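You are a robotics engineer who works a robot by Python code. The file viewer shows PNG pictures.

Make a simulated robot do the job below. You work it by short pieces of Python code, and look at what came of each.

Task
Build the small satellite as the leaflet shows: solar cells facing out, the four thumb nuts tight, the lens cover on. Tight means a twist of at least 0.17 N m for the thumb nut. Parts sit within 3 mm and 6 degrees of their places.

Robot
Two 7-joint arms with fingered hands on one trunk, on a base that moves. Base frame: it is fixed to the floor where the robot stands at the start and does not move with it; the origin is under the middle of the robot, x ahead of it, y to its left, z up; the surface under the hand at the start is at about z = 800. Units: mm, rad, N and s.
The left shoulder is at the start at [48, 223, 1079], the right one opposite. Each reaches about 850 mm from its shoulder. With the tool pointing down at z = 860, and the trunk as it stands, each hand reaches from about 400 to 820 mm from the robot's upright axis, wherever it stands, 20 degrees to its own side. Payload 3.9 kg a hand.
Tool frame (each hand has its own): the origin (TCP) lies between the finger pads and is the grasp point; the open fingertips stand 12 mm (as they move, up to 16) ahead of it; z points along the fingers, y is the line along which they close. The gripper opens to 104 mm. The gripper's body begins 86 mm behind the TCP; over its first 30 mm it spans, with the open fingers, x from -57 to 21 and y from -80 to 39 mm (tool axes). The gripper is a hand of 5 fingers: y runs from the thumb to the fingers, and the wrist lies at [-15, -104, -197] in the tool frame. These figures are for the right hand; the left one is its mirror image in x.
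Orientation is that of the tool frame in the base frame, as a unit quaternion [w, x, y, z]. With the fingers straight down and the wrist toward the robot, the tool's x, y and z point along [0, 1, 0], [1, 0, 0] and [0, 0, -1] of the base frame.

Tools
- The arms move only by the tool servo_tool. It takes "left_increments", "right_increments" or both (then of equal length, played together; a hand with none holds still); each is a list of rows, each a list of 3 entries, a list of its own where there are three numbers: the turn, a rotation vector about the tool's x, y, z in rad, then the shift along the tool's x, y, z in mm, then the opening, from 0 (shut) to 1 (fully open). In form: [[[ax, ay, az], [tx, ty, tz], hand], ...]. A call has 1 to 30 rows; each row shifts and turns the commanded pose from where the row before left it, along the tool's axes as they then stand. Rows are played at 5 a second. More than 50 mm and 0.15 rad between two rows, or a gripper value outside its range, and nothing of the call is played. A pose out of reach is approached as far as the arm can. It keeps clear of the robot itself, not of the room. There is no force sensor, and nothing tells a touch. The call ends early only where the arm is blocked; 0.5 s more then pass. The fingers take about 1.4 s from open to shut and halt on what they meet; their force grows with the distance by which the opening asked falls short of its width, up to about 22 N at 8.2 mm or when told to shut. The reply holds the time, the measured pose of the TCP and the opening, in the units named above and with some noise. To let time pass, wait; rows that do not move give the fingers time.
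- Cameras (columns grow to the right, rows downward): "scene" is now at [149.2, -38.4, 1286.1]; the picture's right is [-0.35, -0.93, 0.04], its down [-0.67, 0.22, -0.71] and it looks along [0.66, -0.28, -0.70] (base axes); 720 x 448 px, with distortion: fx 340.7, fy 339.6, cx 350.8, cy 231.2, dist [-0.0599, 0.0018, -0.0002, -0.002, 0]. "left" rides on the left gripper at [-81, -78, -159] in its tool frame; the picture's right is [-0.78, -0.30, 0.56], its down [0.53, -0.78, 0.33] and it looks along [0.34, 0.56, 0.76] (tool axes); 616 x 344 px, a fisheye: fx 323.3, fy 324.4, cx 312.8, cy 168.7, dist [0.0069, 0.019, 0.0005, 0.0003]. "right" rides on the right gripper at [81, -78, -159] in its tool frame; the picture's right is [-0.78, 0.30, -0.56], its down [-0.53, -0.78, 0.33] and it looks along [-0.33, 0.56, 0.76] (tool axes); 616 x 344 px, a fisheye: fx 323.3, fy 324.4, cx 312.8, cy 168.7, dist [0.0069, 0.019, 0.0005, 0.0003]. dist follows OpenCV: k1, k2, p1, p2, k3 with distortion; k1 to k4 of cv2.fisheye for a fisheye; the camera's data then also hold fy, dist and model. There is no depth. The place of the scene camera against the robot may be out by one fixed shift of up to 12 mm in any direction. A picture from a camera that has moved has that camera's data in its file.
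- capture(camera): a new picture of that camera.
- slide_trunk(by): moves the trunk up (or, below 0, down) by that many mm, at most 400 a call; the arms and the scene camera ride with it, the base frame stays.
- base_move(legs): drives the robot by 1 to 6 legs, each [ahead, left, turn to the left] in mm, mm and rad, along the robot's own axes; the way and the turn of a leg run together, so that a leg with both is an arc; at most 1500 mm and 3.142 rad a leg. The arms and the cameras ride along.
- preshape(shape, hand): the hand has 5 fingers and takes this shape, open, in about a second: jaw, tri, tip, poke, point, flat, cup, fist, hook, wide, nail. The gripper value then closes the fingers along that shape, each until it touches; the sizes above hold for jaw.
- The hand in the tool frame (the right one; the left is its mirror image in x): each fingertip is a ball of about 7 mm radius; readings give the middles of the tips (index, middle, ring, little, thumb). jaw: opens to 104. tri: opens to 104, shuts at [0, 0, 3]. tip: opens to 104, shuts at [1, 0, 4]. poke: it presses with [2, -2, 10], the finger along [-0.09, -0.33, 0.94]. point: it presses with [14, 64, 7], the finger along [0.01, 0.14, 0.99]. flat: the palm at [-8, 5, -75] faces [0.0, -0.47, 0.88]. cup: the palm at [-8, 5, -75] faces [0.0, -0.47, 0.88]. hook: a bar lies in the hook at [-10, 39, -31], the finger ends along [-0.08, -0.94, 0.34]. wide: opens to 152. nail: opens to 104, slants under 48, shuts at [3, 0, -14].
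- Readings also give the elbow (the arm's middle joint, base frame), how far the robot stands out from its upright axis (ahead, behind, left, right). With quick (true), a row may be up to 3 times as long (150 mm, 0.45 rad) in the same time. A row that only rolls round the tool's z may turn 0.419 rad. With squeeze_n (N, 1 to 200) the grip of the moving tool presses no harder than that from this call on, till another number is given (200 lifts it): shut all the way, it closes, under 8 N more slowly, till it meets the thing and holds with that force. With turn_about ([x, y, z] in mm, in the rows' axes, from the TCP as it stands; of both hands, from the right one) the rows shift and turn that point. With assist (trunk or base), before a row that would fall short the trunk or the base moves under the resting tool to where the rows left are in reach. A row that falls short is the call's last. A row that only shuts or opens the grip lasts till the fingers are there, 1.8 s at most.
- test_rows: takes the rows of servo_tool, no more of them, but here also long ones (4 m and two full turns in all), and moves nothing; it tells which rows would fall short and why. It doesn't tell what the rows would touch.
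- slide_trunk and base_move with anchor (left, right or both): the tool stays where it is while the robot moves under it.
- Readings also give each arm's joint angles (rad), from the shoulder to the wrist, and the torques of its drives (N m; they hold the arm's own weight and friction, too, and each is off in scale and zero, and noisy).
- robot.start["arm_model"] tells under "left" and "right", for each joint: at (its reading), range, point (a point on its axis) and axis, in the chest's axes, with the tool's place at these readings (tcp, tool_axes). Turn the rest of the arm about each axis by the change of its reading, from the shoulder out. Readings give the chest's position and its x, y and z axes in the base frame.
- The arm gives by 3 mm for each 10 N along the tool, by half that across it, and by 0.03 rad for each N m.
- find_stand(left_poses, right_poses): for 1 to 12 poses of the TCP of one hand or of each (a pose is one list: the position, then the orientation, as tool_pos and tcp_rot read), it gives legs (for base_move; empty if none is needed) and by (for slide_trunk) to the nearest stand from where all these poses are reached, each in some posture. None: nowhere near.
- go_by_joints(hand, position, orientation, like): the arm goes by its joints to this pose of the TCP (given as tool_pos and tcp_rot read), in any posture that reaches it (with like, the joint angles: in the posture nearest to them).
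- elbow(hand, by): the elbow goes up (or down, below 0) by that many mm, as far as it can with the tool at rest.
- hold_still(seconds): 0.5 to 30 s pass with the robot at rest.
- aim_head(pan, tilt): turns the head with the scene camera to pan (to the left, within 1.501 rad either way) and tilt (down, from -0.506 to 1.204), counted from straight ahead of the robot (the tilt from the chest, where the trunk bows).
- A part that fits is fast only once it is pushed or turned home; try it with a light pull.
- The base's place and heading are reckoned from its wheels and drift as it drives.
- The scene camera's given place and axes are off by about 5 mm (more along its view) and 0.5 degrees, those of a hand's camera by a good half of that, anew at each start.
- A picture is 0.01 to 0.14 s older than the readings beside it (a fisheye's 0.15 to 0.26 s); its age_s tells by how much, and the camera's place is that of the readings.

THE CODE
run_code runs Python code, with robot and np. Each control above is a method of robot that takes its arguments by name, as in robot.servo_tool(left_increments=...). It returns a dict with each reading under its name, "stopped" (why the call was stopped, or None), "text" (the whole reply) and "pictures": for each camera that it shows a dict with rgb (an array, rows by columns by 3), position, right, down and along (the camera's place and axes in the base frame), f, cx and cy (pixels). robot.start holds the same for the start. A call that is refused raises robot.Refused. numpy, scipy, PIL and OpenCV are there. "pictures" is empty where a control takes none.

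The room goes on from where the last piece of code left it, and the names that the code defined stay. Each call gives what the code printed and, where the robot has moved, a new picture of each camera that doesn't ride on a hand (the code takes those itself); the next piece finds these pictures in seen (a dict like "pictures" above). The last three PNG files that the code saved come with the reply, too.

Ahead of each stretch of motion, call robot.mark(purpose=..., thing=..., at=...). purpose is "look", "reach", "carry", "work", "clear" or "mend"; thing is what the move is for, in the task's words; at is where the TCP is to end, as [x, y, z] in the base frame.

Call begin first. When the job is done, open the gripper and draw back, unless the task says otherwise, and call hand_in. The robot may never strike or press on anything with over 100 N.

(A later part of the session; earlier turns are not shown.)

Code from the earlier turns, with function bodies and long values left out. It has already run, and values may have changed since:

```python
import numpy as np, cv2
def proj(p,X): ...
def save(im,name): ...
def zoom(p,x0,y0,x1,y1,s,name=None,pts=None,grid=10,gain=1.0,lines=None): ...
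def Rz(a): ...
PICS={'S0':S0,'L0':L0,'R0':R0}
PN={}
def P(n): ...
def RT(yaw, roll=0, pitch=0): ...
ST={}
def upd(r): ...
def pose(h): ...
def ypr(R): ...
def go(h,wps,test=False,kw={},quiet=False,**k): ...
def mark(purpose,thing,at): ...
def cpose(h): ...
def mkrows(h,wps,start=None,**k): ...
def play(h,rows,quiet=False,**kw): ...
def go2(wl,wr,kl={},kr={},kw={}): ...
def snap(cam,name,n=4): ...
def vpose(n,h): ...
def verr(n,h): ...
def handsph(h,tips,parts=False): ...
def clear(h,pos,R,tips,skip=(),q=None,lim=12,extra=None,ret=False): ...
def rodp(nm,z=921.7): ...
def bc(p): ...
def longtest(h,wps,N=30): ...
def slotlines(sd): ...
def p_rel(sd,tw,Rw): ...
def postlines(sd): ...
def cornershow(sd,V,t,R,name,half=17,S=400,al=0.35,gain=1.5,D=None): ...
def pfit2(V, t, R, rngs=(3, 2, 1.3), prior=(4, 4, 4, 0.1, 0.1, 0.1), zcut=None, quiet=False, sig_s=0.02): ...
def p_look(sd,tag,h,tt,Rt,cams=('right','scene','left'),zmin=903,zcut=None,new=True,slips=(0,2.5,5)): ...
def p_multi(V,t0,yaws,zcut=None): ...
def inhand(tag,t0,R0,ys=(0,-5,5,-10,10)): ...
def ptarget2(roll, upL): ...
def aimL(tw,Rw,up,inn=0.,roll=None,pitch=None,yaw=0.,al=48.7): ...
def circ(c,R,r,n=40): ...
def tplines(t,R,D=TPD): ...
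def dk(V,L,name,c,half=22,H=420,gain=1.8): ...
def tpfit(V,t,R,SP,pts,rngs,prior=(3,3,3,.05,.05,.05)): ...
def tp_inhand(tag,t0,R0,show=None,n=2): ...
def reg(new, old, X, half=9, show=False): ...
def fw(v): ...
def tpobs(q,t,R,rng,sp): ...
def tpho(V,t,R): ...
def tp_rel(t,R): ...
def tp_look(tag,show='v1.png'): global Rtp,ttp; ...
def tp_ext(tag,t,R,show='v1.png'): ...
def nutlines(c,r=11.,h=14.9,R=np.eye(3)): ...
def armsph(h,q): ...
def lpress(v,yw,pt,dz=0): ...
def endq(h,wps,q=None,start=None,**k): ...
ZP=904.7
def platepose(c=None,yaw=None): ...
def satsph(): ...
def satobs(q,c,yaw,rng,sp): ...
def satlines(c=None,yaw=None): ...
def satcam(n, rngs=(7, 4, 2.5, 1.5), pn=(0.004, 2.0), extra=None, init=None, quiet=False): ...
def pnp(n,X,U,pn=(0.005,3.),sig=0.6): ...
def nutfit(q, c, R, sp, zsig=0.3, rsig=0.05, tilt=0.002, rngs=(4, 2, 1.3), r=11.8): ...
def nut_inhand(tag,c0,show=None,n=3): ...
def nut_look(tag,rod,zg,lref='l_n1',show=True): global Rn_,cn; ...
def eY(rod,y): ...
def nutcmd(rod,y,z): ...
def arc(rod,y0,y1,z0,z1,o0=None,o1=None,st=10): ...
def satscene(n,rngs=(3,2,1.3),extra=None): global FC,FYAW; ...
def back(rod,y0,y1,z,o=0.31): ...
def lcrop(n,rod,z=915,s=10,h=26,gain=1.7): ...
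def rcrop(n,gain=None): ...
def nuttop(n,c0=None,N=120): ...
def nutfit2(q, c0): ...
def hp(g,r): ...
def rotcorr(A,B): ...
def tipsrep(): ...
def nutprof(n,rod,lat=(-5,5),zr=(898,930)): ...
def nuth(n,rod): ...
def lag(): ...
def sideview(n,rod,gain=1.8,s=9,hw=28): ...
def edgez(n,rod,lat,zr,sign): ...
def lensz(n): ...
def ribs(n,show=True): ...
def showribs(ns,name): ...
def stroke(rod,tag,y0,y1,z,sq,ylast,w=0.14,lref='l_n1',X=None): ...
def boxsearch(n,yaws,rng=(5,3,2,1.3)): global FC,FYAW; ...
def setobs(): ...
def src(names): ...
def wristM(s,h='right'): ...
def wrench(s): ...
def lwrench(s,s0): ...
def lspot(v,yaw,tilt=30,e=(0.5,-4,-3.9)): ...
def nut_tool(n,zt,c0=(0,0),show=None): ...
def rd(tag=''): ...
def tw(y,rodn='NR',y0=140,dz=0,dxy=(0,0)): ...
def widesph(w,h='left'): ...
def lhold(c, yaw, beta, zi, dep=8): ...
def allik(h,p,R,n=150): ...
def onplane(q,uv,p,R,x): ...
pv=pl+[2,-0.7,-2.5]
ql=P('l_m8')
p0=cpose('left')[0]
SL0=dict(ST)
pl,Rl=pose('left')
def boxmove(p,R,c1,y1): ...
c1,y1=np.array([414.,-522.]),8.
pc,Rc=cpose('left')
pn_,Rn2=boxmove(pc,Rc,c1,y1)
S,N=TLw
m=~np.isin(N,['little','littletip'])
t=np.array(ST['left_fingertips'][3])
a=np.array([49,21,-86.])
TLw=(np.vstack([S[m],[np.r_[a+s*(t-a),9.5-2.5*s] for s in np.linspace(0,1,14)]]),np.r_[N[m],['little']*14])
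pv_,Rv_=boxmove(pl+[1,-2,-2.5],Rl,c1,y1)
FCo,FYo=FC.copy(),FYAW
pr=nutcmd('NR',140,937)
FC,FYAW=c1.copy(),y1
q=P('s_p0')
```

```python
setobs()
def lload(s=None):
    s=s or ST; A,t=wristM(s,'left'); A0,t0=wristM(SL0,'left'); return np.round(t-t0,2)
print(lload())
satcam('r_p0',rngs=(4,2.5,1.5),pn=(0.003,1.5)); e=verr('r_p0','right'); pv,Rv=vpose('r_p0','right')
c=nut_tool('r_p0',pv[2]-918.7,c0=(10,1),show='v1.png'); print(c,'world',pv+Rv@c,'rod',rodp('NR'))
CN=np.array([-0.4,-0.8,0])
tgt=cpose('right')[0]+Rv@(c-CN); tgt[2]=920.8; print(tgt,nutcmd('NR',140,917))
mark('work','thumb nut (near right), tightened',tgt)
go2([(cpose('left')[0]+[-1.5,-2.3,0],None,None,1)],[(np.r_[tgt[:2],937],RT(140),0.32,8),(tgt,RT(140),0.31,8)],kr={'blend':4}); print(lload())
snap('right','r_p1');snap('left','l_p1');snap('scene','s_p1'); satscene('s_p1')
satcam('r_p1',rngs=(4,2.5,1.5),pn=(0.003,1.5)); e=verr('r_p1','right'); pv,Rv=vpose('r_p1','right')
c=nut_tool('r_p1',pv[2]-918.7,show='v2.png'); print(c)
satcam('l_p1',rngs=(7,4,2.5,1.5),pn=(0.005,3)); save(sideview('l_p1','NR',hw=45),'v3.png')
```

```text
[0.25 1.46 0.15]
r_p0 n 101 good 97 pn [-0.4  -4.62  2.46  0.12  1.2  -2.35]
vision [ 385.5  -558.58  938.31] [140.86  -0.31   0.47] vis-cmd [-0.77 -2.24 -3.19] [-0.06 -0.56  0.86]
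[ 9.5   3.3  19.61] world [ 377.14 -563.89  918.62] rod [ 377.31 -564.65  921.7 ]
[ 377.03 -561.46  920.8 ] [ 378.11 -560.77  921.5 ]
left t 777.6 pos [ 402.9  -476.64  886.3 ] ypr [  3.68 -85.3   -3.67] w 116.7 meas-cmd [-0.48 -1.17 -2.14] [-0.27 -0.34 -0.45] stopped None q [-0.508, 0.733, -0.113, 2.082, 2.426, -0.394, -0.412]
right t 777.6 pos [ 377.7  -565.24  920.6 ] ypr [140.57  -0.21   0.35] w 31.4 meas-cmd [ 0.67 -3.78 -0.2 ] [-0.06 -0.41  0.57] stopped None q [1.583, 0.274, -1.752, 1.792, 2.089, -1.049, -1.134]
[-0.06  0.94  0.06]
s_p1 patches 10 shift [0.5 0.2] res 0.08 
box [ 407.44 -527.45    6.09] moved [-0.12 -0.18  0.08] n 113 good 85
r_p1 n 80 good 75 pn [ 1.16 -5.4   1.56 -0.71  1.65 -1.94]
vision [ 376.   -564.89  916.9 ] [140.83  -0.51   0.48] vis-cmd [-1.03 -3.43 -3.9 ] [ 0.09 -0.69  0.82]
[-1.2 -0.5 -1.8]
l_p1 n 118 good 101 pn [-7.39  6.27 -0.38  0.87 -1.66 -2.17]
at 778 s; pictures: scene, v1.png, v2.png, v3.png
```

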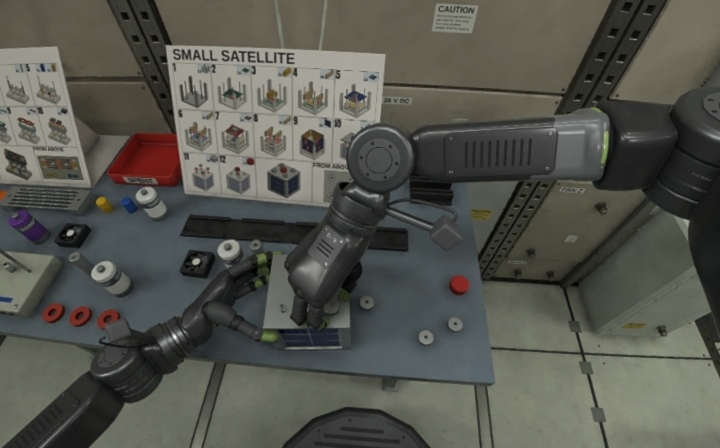

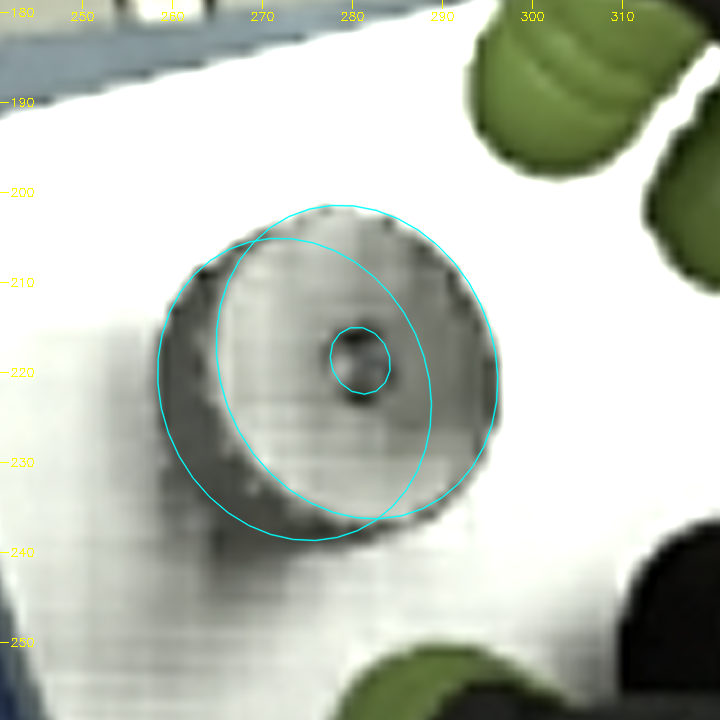

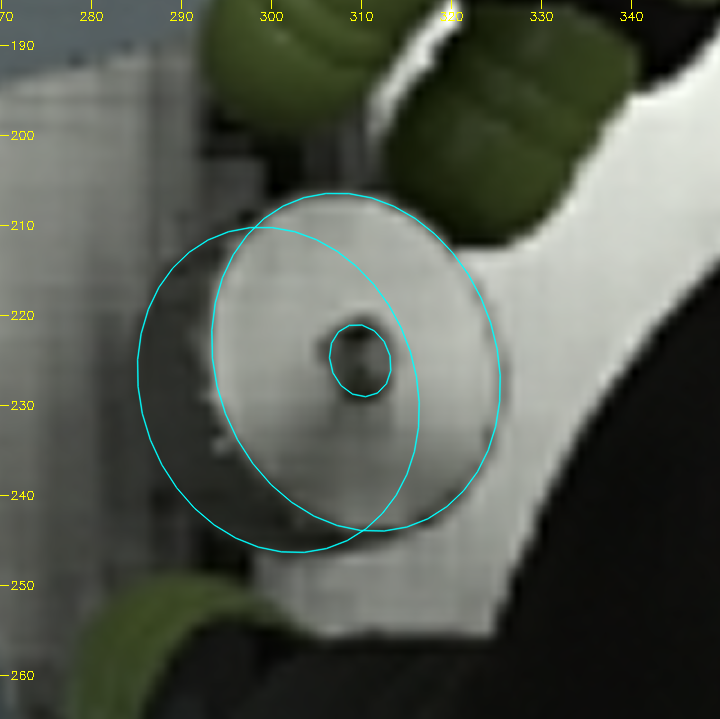

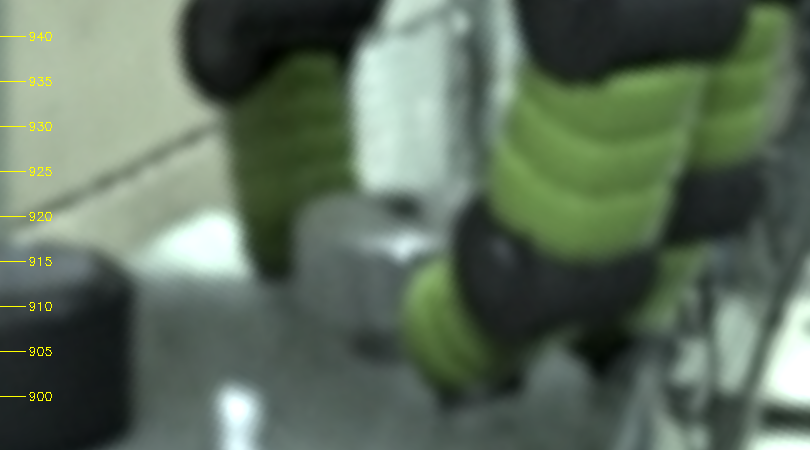

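```python
def rd(tag=''):
    mz,F=wrench(ST); f=np.array(ST['right_fingertips']); p,R=pose('right'); pc,Rc=cpose('right')
    print(tag,'t %.1f cmdyaw %.0f yaw %.1f Mz %.3f F'%(ST['t'],ypr(Rc)[0],ypr(R)[0],mz),np.round(F,1),'w',ST['right_grip_width'],f[0],f[1],f[4],'m-c',np.round(p-pc,1),'L',lload(),np.round(pose('left')[0],1)); return mz
rd('open')
play('right',[[[0,0,0],[0,0,0],0.1]],quiet=True,squeeze_n=12); rd('closed'); snap('right','r_p2a',1); snap('left','l_p2a',1)
PC=cpose('right')[0].copy()
go('right',[(tw(132),RT(132),None)],w=0.1,quiet=True); rd(); snap('right','r_p2b',1); snap('left','l_p2b',1)
for k in 'ab': PN['l_p2'+k]=PN['l_p1']
save(np.hstack([rcrop('r_p1',1.2)]+[rcrop('r_p2'+k,1.2) for k in 'ab']),'v1.png'); save(np.hstack([sideview('l_p2'+k,'NR',hw=45) for k in 'ab']),'v2.png')
```

```text
open t 777.6 cmdyaw 140 yaw 140.6 Mz 0.074 F [-0.3 -0.4  0.2] w 31.4 [ 7.4 22.5  4.3] [-9.6 23.   2.9] [ -0.3 -23.8   3.3] m-c [ 0.7 -3.8 -0.2] L [-0.06  0.94  0.06] [ 402.9 -476.6  886.3]
closed t 779.1 cmdyaw 140 yaw 140.6 Mz 0.026 F [ 0.1  0.4 -0.2] w 17.8 [ 8.  14.3  3. ] [-8.4 17.   4. ] [  0.7 -16.2   2.8] m-c [ 0.9 -4.1 -0.3] L [0.13 1.04 0.17] [ 402.7 -476.5  887. ]
 t 780.1 cmdyaw 132 yaw 132.9 Mz 0.037 F [-0.8  1.2 -0.6] w 17.9 [ 8.6 12.7  2.9] [-8.6 16.8  2.9] [ -0.6 -15.8   3.2] m-c [ 1.  -4.2 -0.6] L [0.12 0.94 0.14] [ 402.8 -476.5  887. ]
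at 780 s; pictures: scene, v1.png, v2.png
```

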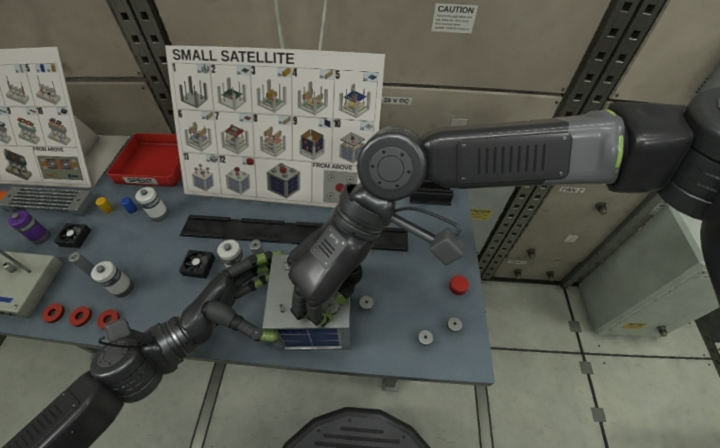

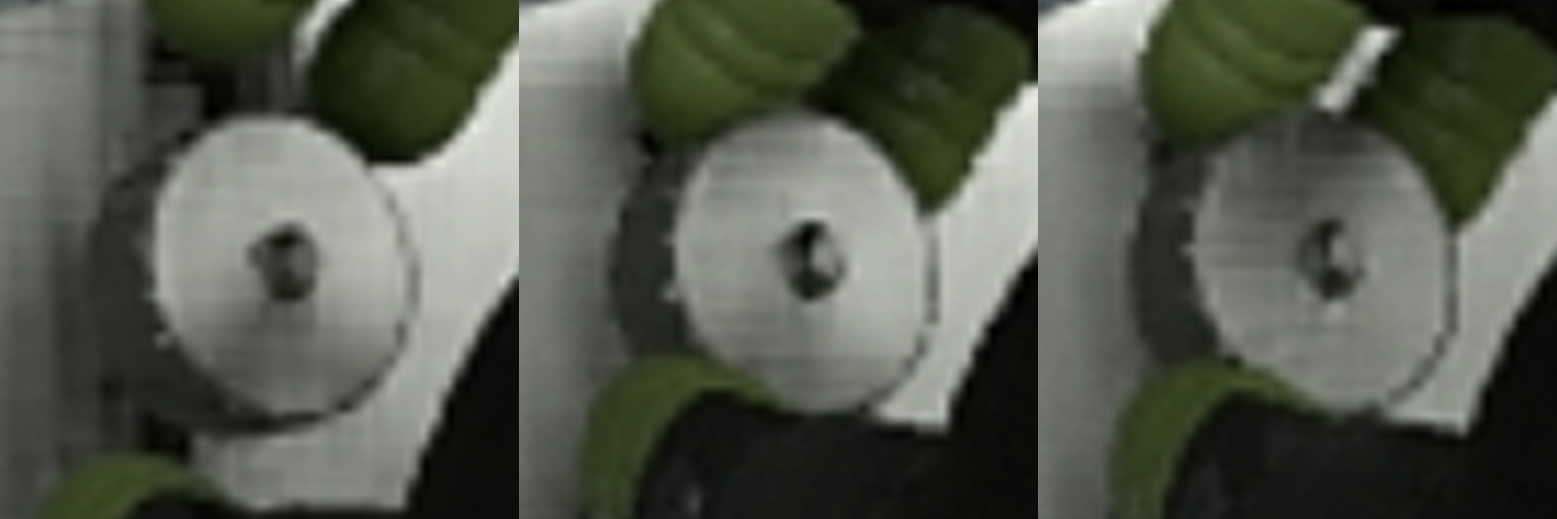

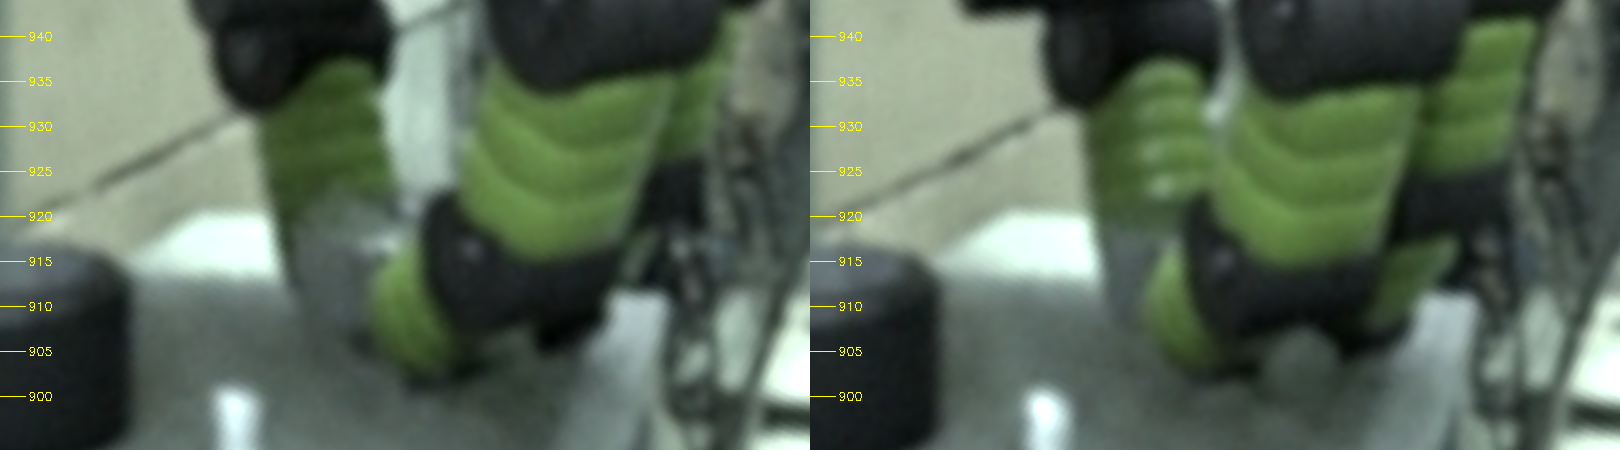

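```python
ns=['r_p2a','r_p2b']
for y,k in((124,'c'),(116,'d'),(108,'e')):
    go('right',[(tw(y),RT(y),None)],w=0.1,quiet=True); mz=rd(); snap('right','r_p2'+k,2); ns.append('r_p2'+k)
    f=np.array(ST['right_fingertips'])
    if mz>0.24 or ST['right_grip_width']<15 or np.linalg.norm(wrench(ST)[1])>5: break
save(np.hstack([rcrop(n,1.2) for n in ns[-3:]]),'v1.png'); showribs(ns,'v2.png')
```

```text
t 781.2 cmdyaw 124 yaw 124.9 Mz -0.019 F [-0.5  2.2 -1.1] w 17.4 [ 8.6 12.7  2.9] [-9.3 14.6  2.7] [ -1.2 -13.4   1.8] m-c [ 0.8 -3.  -2.3] L [0.01 0.61 0.12] [ 404.  -475.3  887.1]
 t 782.1 cmdyaw 116 yaw 117.2 Mz 0.130 F [ 0.3  0.9 -0.5] w 16.3 [ 8.4 12.1  3.4] [-9.3 14.6  2.7] [ -2.1 -14.1   2.3] m-c [ 1.3 -3.  -1.1] L [0.12 0.4  0.16] [ 404.1 -475.3  887. ]
 t 783.1 cmdyaw 108 yaw 108.9 Mz -0.086 F [ 1.1  1.3 -0.8] w 14.0 [ 9.5 11.7  3.7] [-8.3 14.2  3.3] [ -0.2 -13.2   1.4] m-c [ 1.3 -3.2 -1.1] L [0.1  0.25 0.13] [ 404.2 -475.1  887. ]
at 783 s; pictures: scene, v1.png, v2.png
```

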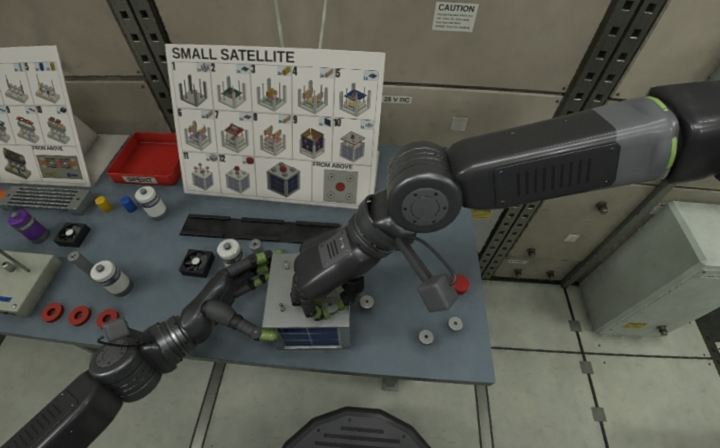

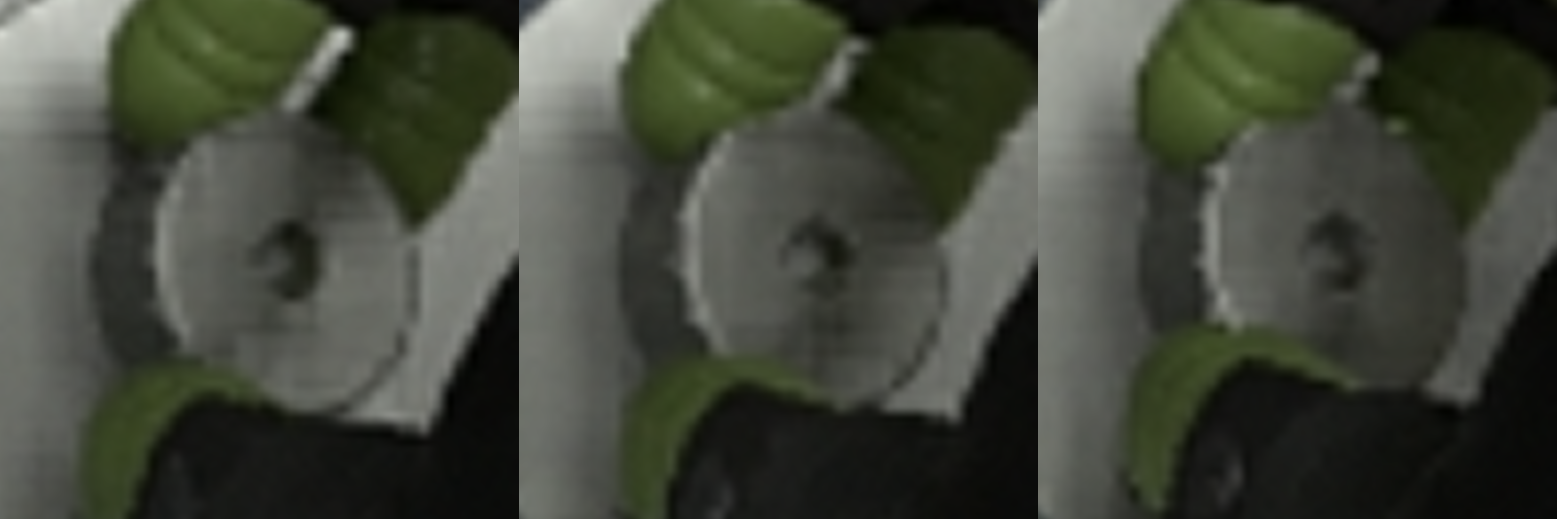

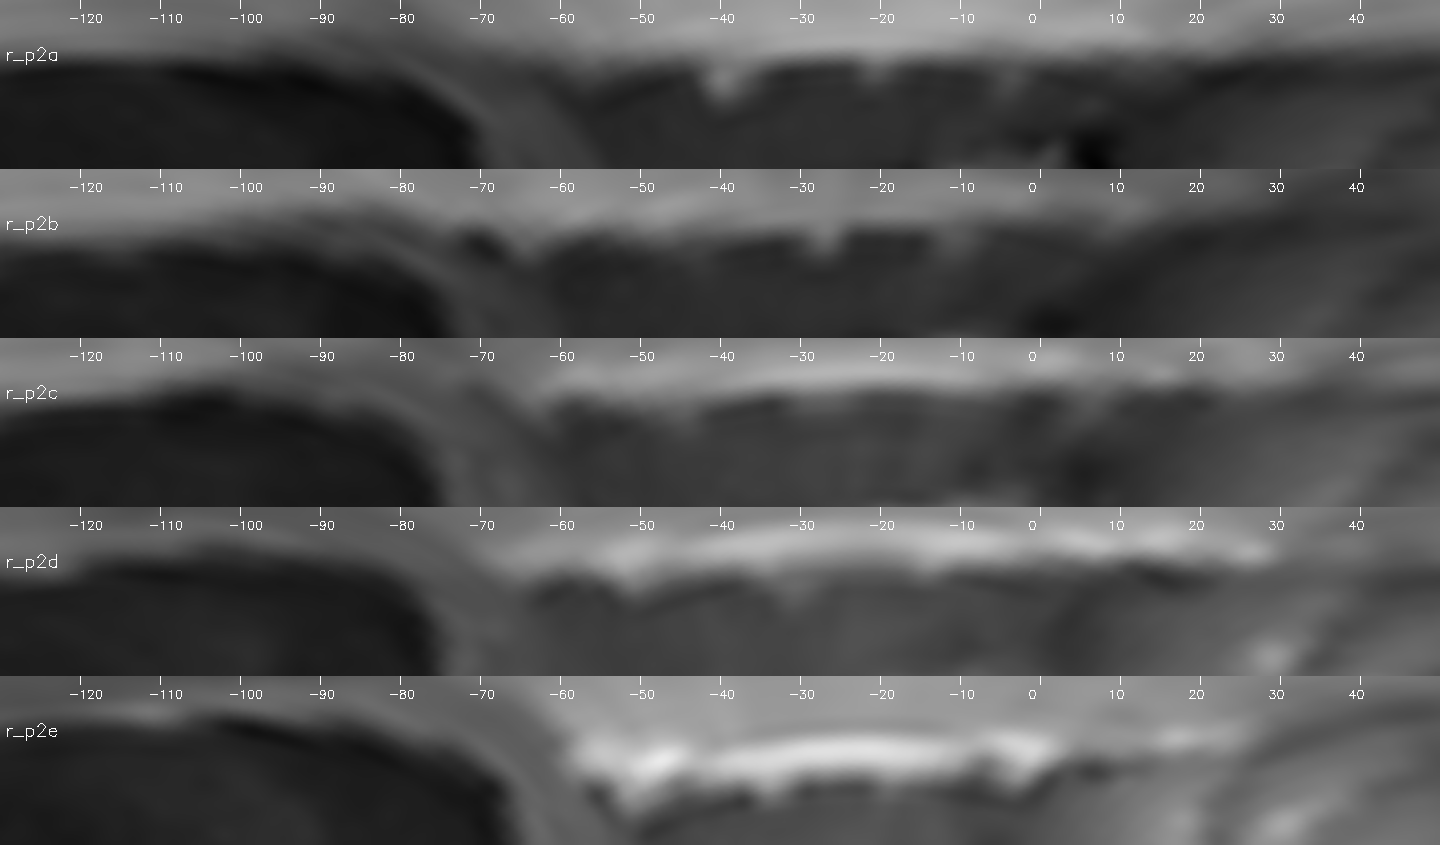

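```python
for k in ['r_p1','r_p2a','r_p2b','r_p2c','r_p2d','r_p2e']: print(k,PICS[k]['state']['right_joint torques'],PICS[k]['state']['right_joint angles'][4:])
for i in range(4):
    upd(robot.hold_still(seconds=0.5)); rd(); print(ST['right_joint torques'])
snap('right','r_p3',3); snap('left','l_p3',3); PN['l_p3']=PN['l_p1']
save(np.hstack([rcrop('r_p2e',1.2),rcrop('r_p3',1.2),cv2.resize(sideview('l_p3','NR',hw=45),None,fx=519/450,fy=519/450)[:519]]),'v1.png')
```

```text
r_p1 [14.95, -0.5, 7.31, 0.97, 0.49, 0.35, 0.14] [2.089, -1.049, -1.134]
r_p2a [14.87, -1.28, 7.61, 0.85, 0.7, 0.34, 0.13] [2.089, -1.049, -1.134]
r_p2b [14.89, -1.71, 7.45, 0.94, 0.66, 0.73, 0.12] [2.04, -0.96, -0.993]
r_p2c [14.3, -0.97, 7.86, 1.19, 0.68, 0.94, 0.1] [1.981, -0.848, -0.833]
r_p2d [14.42, -0.74, 7.11, 1.26, 0.52, 0.79, 0.23] [1.894, -0.75, -0.642]
r_p2e [14.3, -1.28, 7.91, 0.84, 0.43, 0.88, 0.09] [1.791, -0.632, -0.408]
 t 783.6 cmdyaw 108 yaw 108.9 Mz -0.025 F [ 0.5  0.9 -0.5] w 13.3 [ 8.9 11.5  3.6] [-8.3 14.2  3.3] [  0.1 -13.3   2.7] m-c [ 1.3 -3.1 -0.9] L [0.02 0.19 0.16] [ 404.4 -474.9  887. ]
[14.36, -1.02, 7.36, 0.6, 0.33, 0.85, 0.11]
 t 784.1 cmdyaw 108 yaw 108.9 Mz 0.046 F [-0.3  0.9 -0.4] w 14.4 [ 8.7 10.3  3.1] [-8.3 14.2  3.3] [  0.1 -13.6   1.2] m-c [ 1.3 -3.2 -0.9] L [0.1  0.27 0.18] [ 404.2 -475.2  886.9]
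[13.91, -1.1, 7.35, 0.5, 0.24, 0.92, 0.14]
 t 784.6 cmdyaw 108 yaw 108.9 Mz 0.062 F [-1.   1.  -0.4] w 14.9 [ 8.5 11.   3.1] [-8.3 14.2  3.3] [  0.1 -13.6   1.2] m-c [ 1.2 -3.2 -1. ] L [0.06 0.14 0.13] [ 404.4 -475.1  886.9]
[14.18, -0.63, 7.66, 0.65, 0.15, 1.0, 0.13]
 t 785.1 cmdyaw 108 yaw 108.9 Mz 0.035 F [-0.6  1.  -0.5] w 14.9 [ 8.5 11.   3.1] [-8.3 14.2  3.3] [ -0.9 -12.9   2.2] m-c [ 1.2 -3.2 -1. ] L [0.04 0.14 0.12] [ 404.4 -475.   887. ]
[14.24, -0.75, 7.58, 0.31, 0.19, 0.97, 0.12]
at 785 s; pictures: scene, v1.png
```

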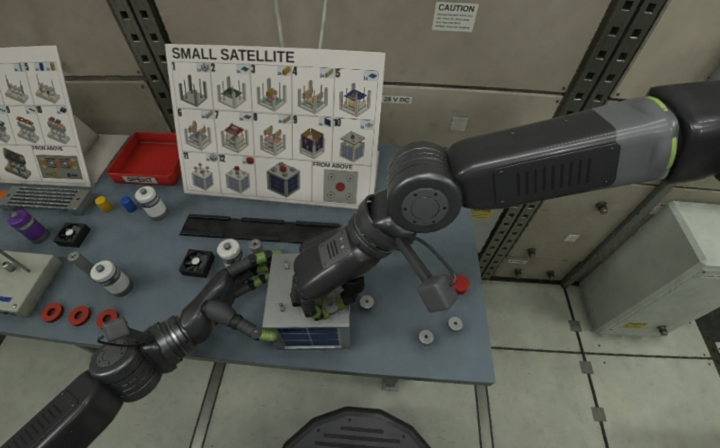

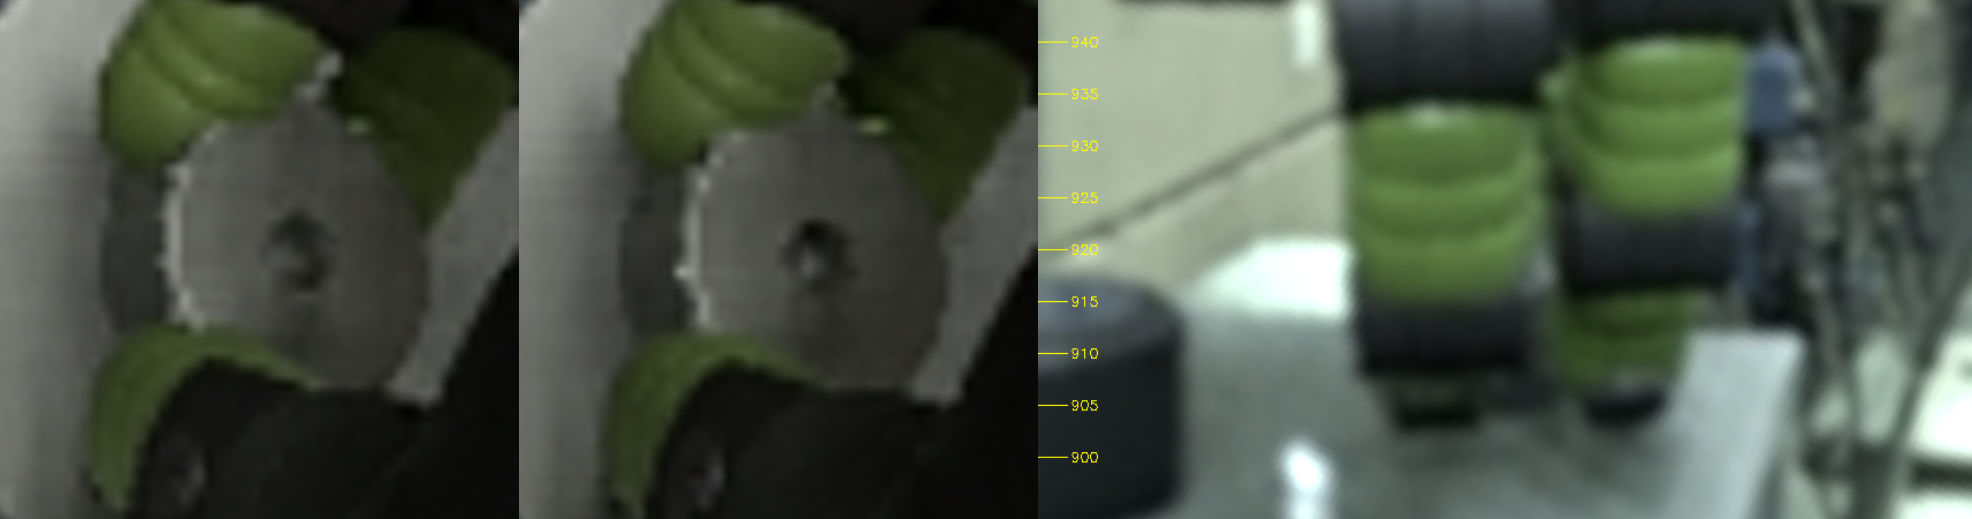

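```python
def bigcrop(n,s=12):
    im=PICS[n]['rgb']; g=150/np.median(im[212:238,297:318]); return zoom(im,280,196,330,250,s,gain=g,grid=0)[:640,:595]
save(np.vstack([np.hstack([bigcrop(n) for n in r]) for r in(['r_n17a','r_n17b','r_n17c'],['r_p2a','r_p2b','r_p2c'],['r_p2d','r_p2e','r_p3'])]),'v1.png')
showribs(['r_n17a','r_n17b','r_n17c','r_p2e','r_p3'],'v2.png')
```

```text
at 785 s; pictures: v1.png, v2.png
```

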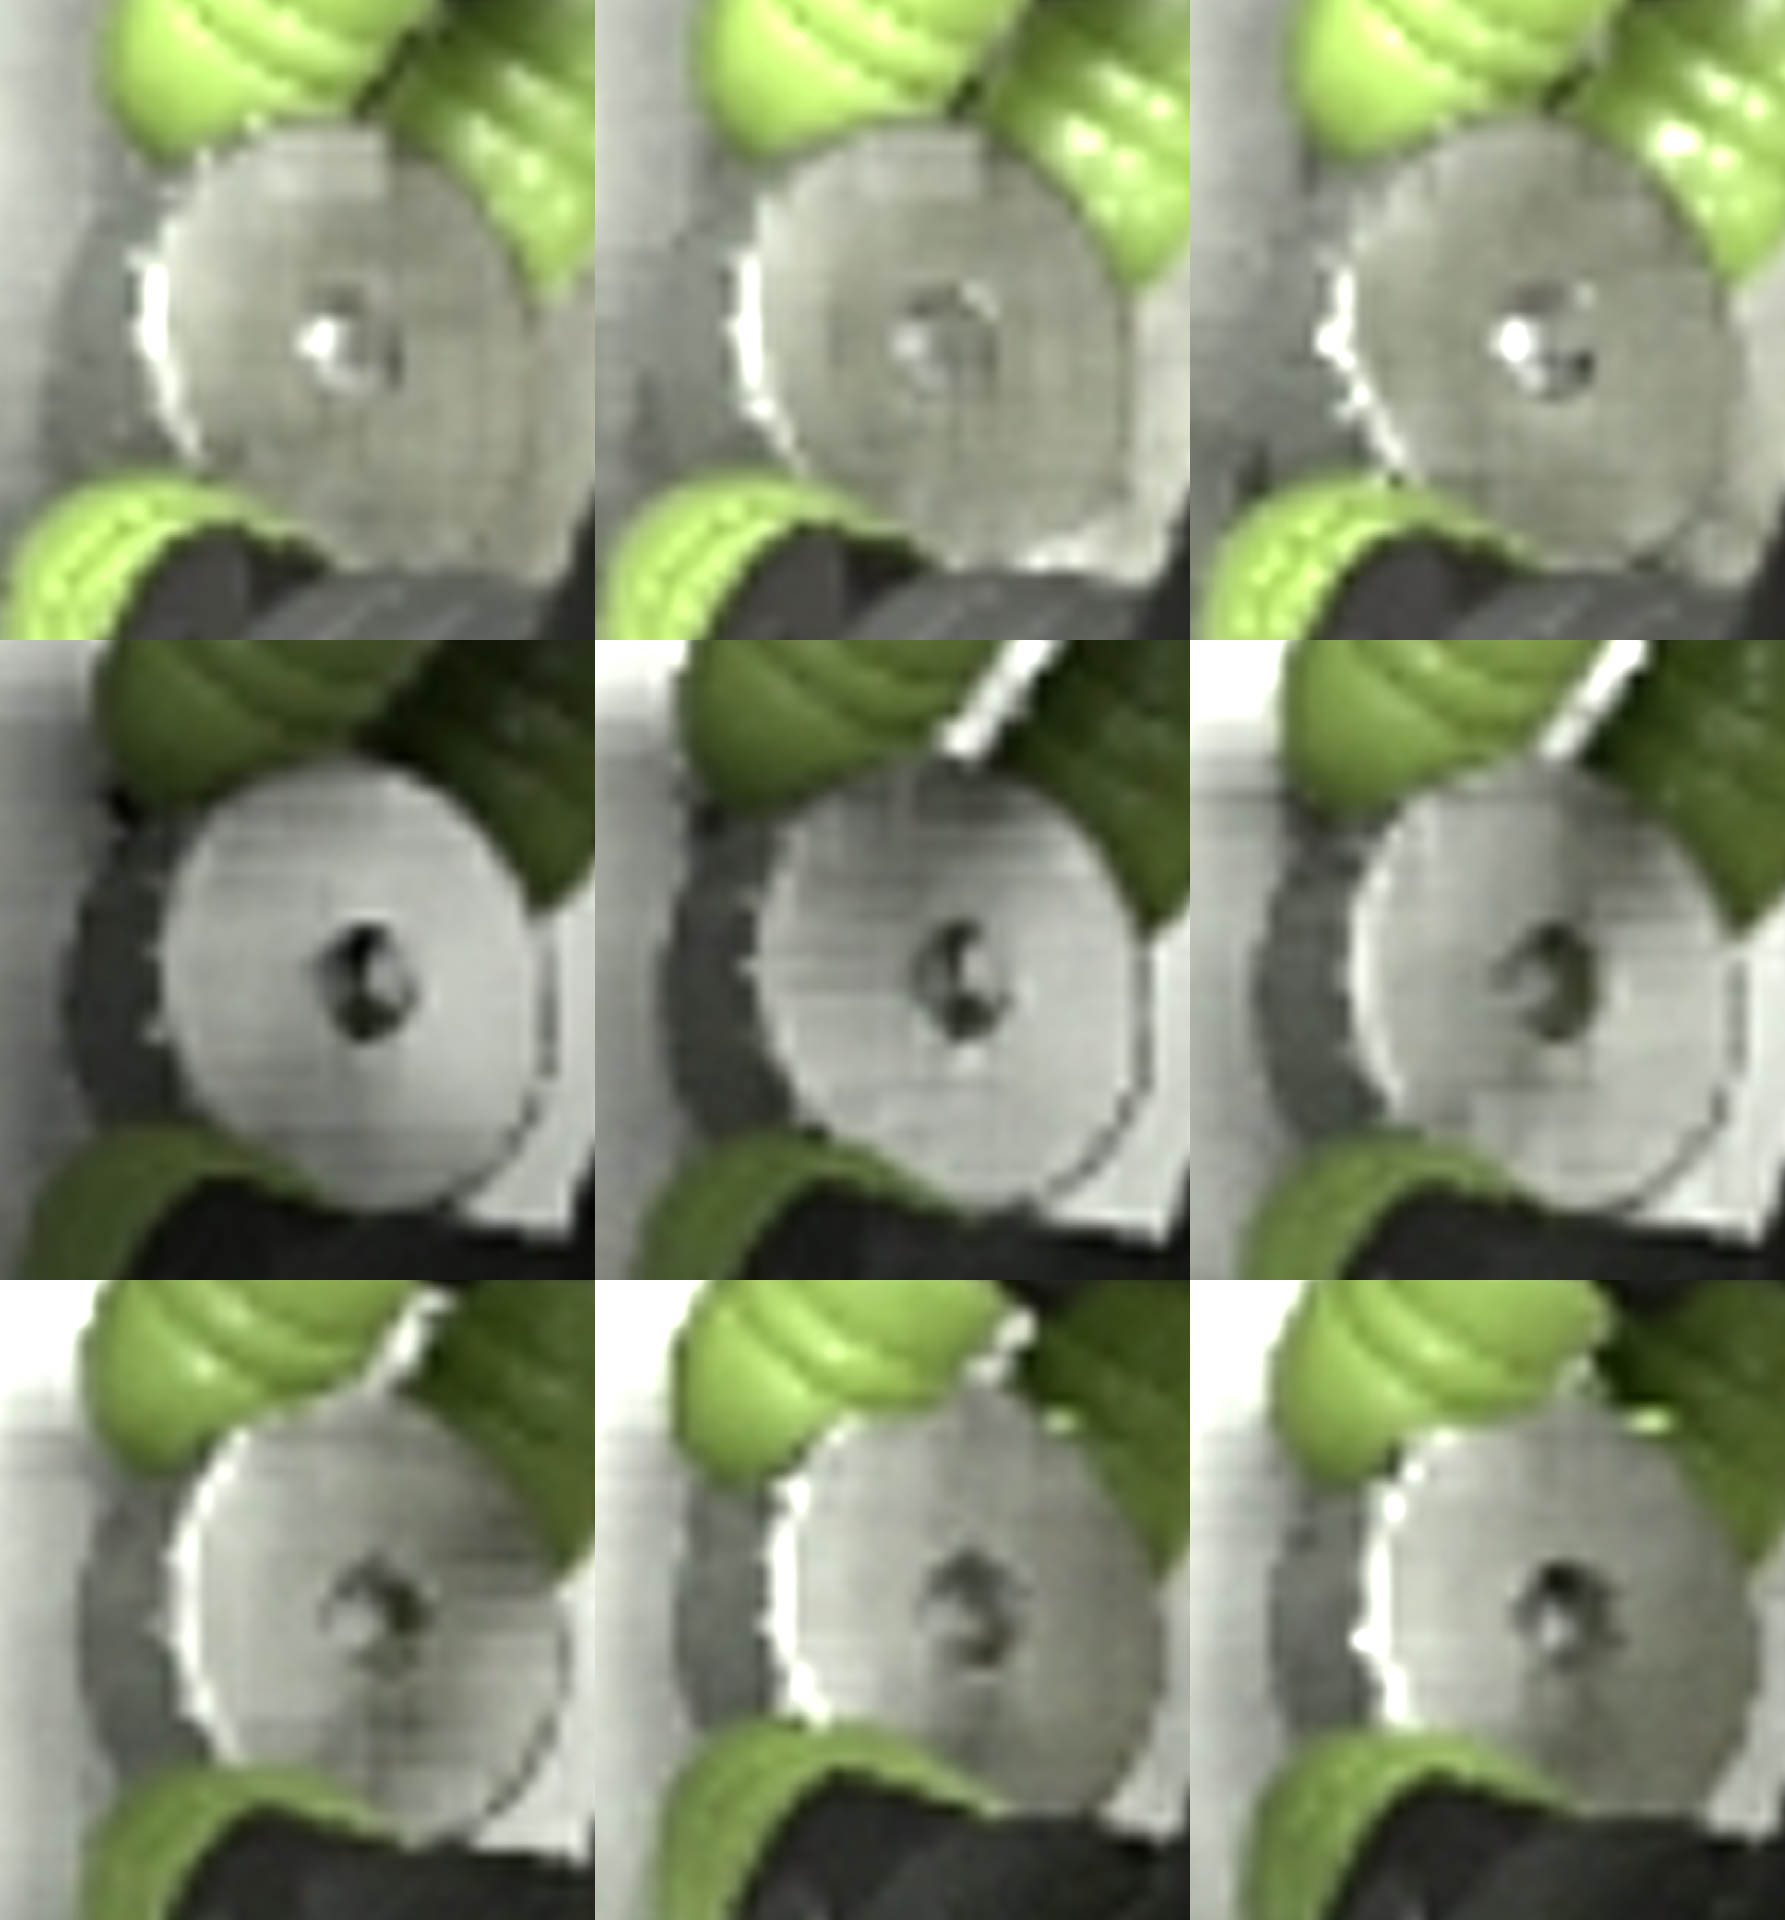

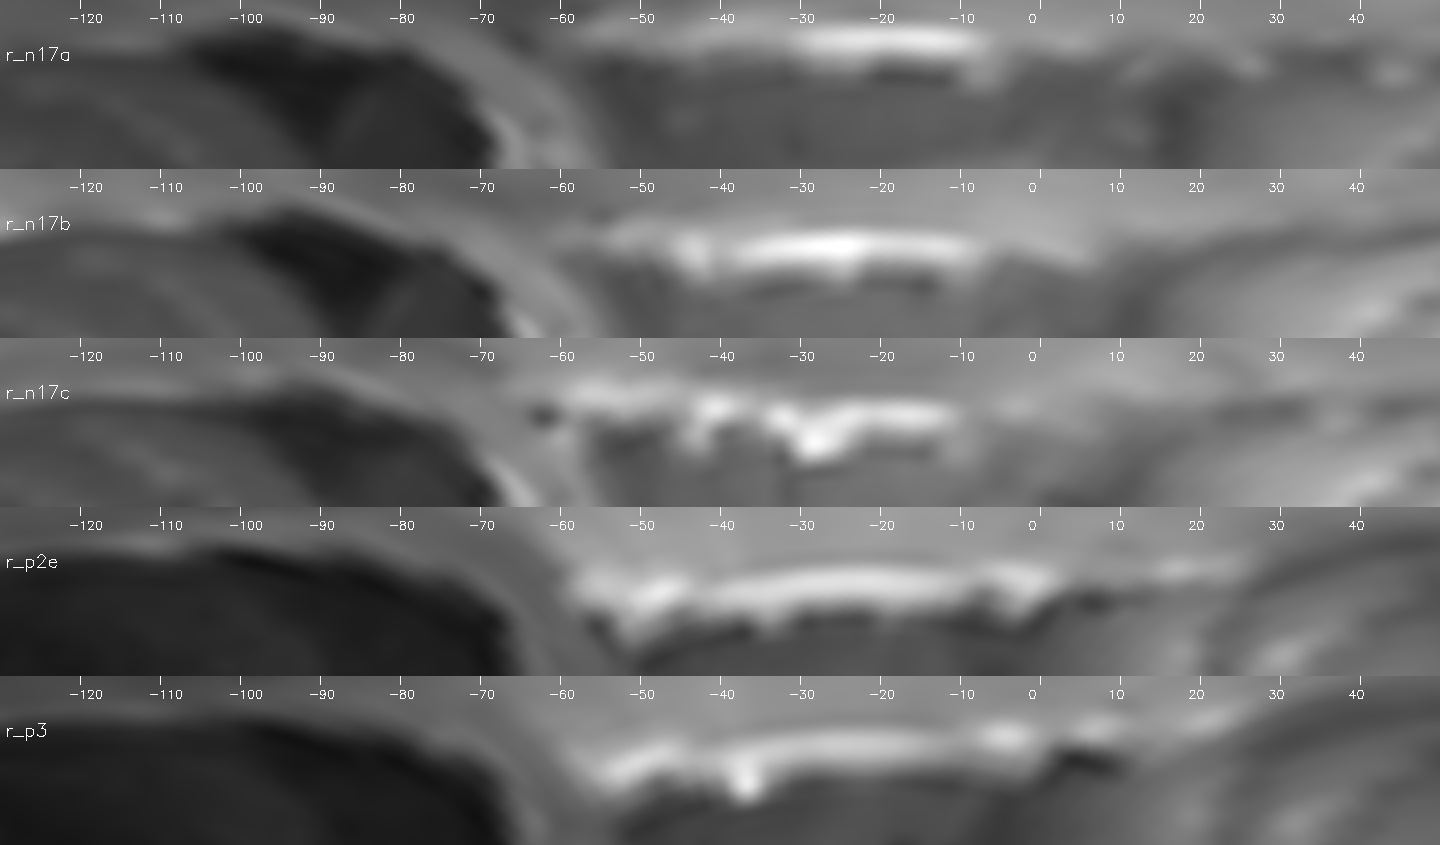

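```python
FCs,FYs=FC.copy(),FYAW
satcam('l_p0',rngs=(7,4,2.5,1.5),pn=(0.005,3))
def side2(n,rod,hw=22,s=16,z0=898,z1=928,gain=2.4):
    q=P(n); c=rodp(rod,0); v=q['position']-c; v[2]=0; v/=np.linalg.norm(v); sd=np.array([-v[1],v[0],0]); Z=np.arange(z1,z0,-1/s); Ls=np.arange(-hw,hw,1/s)
    uv=proj(q,(c+Z[:,None,None]*np.array([0,0,1.])+Ls[None,:,None]*sd).reshape(-1,3)).reshape(len(Z),len(Ls),2).astype(np.float32)
    im=np.clip(cv2.remap(q['rgb'].astype(np.float32),uv[...,0],uv[...,1],cv2.INTER_CUBIC)*gain,0,255).astype(np.uint8).copy()
    for z in range(900,z1,5): y=int((z1-z)*s); cv2.line(im,(0,y),(25,y),(255,255,0),1); cv2.putText(im,str(z),(28,y+4),0,0.4,(255,255,0),1)
    y=int((z1-ZP)*s); cv2.line(im,(im.shape[1]-60,y),(im.shape[1],y),(0,255,255),1)
    return im
a=[side2('l_p0','NR'),side2('l_p1','NR')]; b=[side2('l_p0','NL'),side2('l_p0','FR')]
print(P('l_p0')['position']-rodp('NR',ZP))
save(np.vstack([np.hstack(a),np.hstack(b)]),'v1.png')
```

```text
l_p0 n 150 good 123 pn [-4.42  1.37  6.86  1.7  -5.41 -4.63]
[-73.7  227.16  72.17]
at 785 s; pictures: v1.png
```

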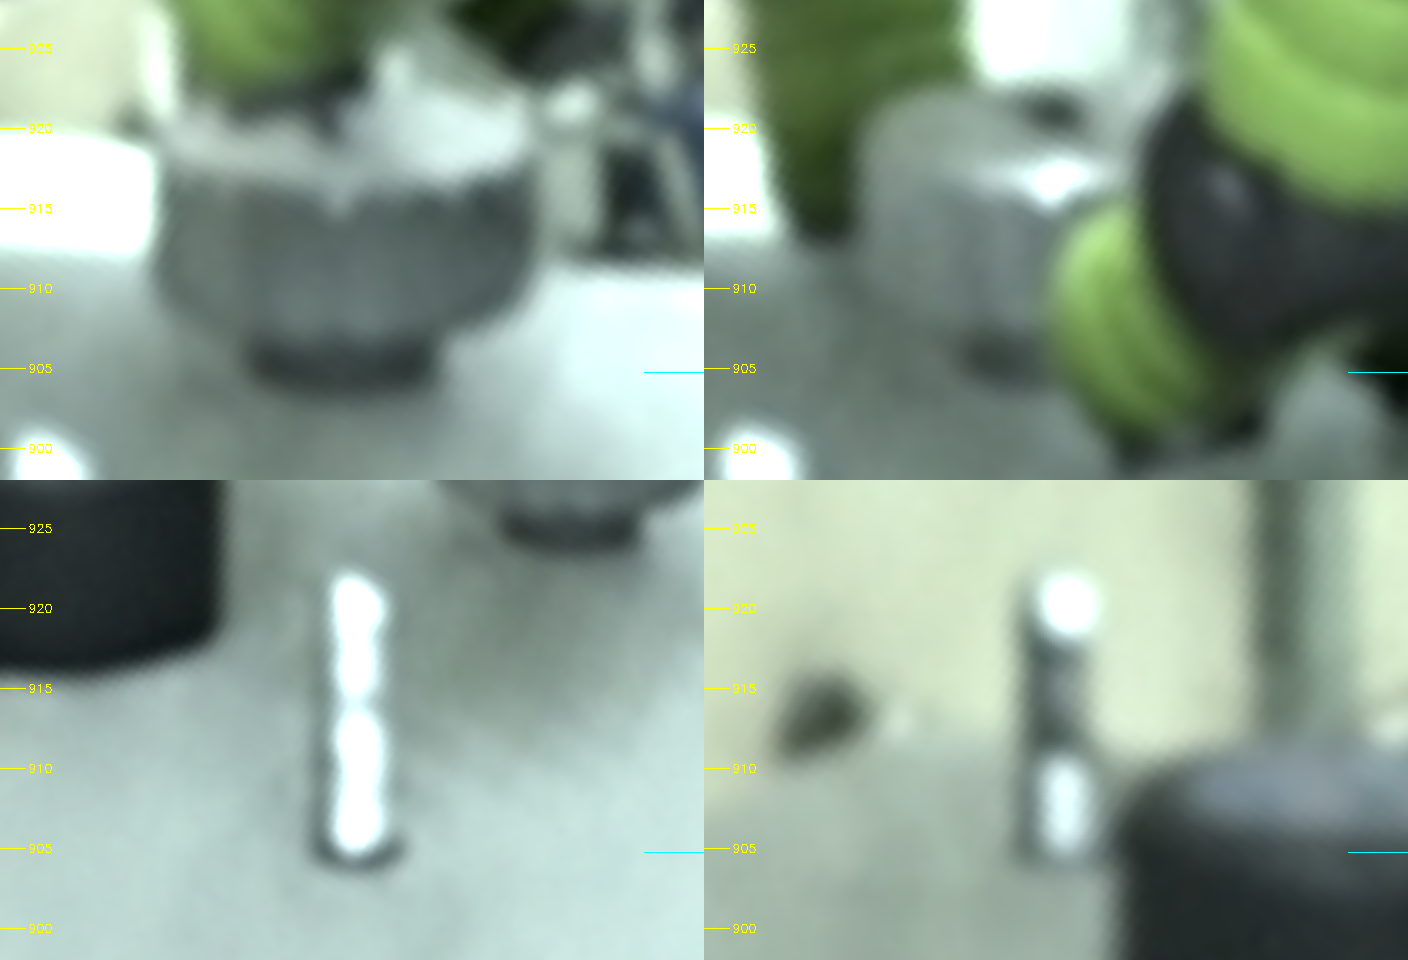

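```python
def twarc(y0,y1,rodn='NR',st=10,dz=0):
    n=max(1,int(np.ceil(abs(y1-y0)/st))); return [(tw(y,rodn,dz=dz),RT(y),None) for y in np.linspace(y0,y1,n+1)[1:]]
rows=mkrows('right',twarc(108,12),w=0.22,blend=0); print([round(r[0][2],2) for r in rows])
print(robot.test_rows(right_increments=rows)['text'][:200])
play('right',rows,quiet=True,quick=True); rd(); print(ST['right_joint angles'])
snap('right','r_p4',3); snap('left','l_p4',3); satcam('l_p4',rngs=(4,2.5,1.5),pn=(0.005,3),init=PN['l_p1'])
save(np.hstack([bigcrop('r_p4')[:480],side2('l_p4','NR')]),'v1.png')
```

```text
[0.06, 0.16, 0.2, 0.2, 0.2, 0.2, 0.2, 0.2, 0.16, 0.06]
every row is in reach
right fingertips at the last pose, as now bent (base frame): [[386.0, -551.0, 916.0], [393.0, -566.0, 916.0], [378.0, -586.0, 985.0], [379.0, -597.0, 989.0], [365.0, -565.0, 917.
 t 787.6 cmdyaw 12 yaw 12.8 Mz 0.140 F [-5.8 -1.7  1.4] w 12.4 [ 9.5 13.3  4.1] [-8.9 16.8  4.3] [ -7.  -13.7   2.9] m-c [ 0.2 -1.5 -0.5] L [-0.03  0.61  0.18] [ 403.7 -476.8  886.8]
[1.525, 0.082, -1.778, 2.272, 0.773, -1.73, 1.976]
l_p4 n 139 good 110 pn [-3.72  1.66  4.77  0.29 -2.85 -2.82]
at 788 s; pictures: scene, v1.png
```

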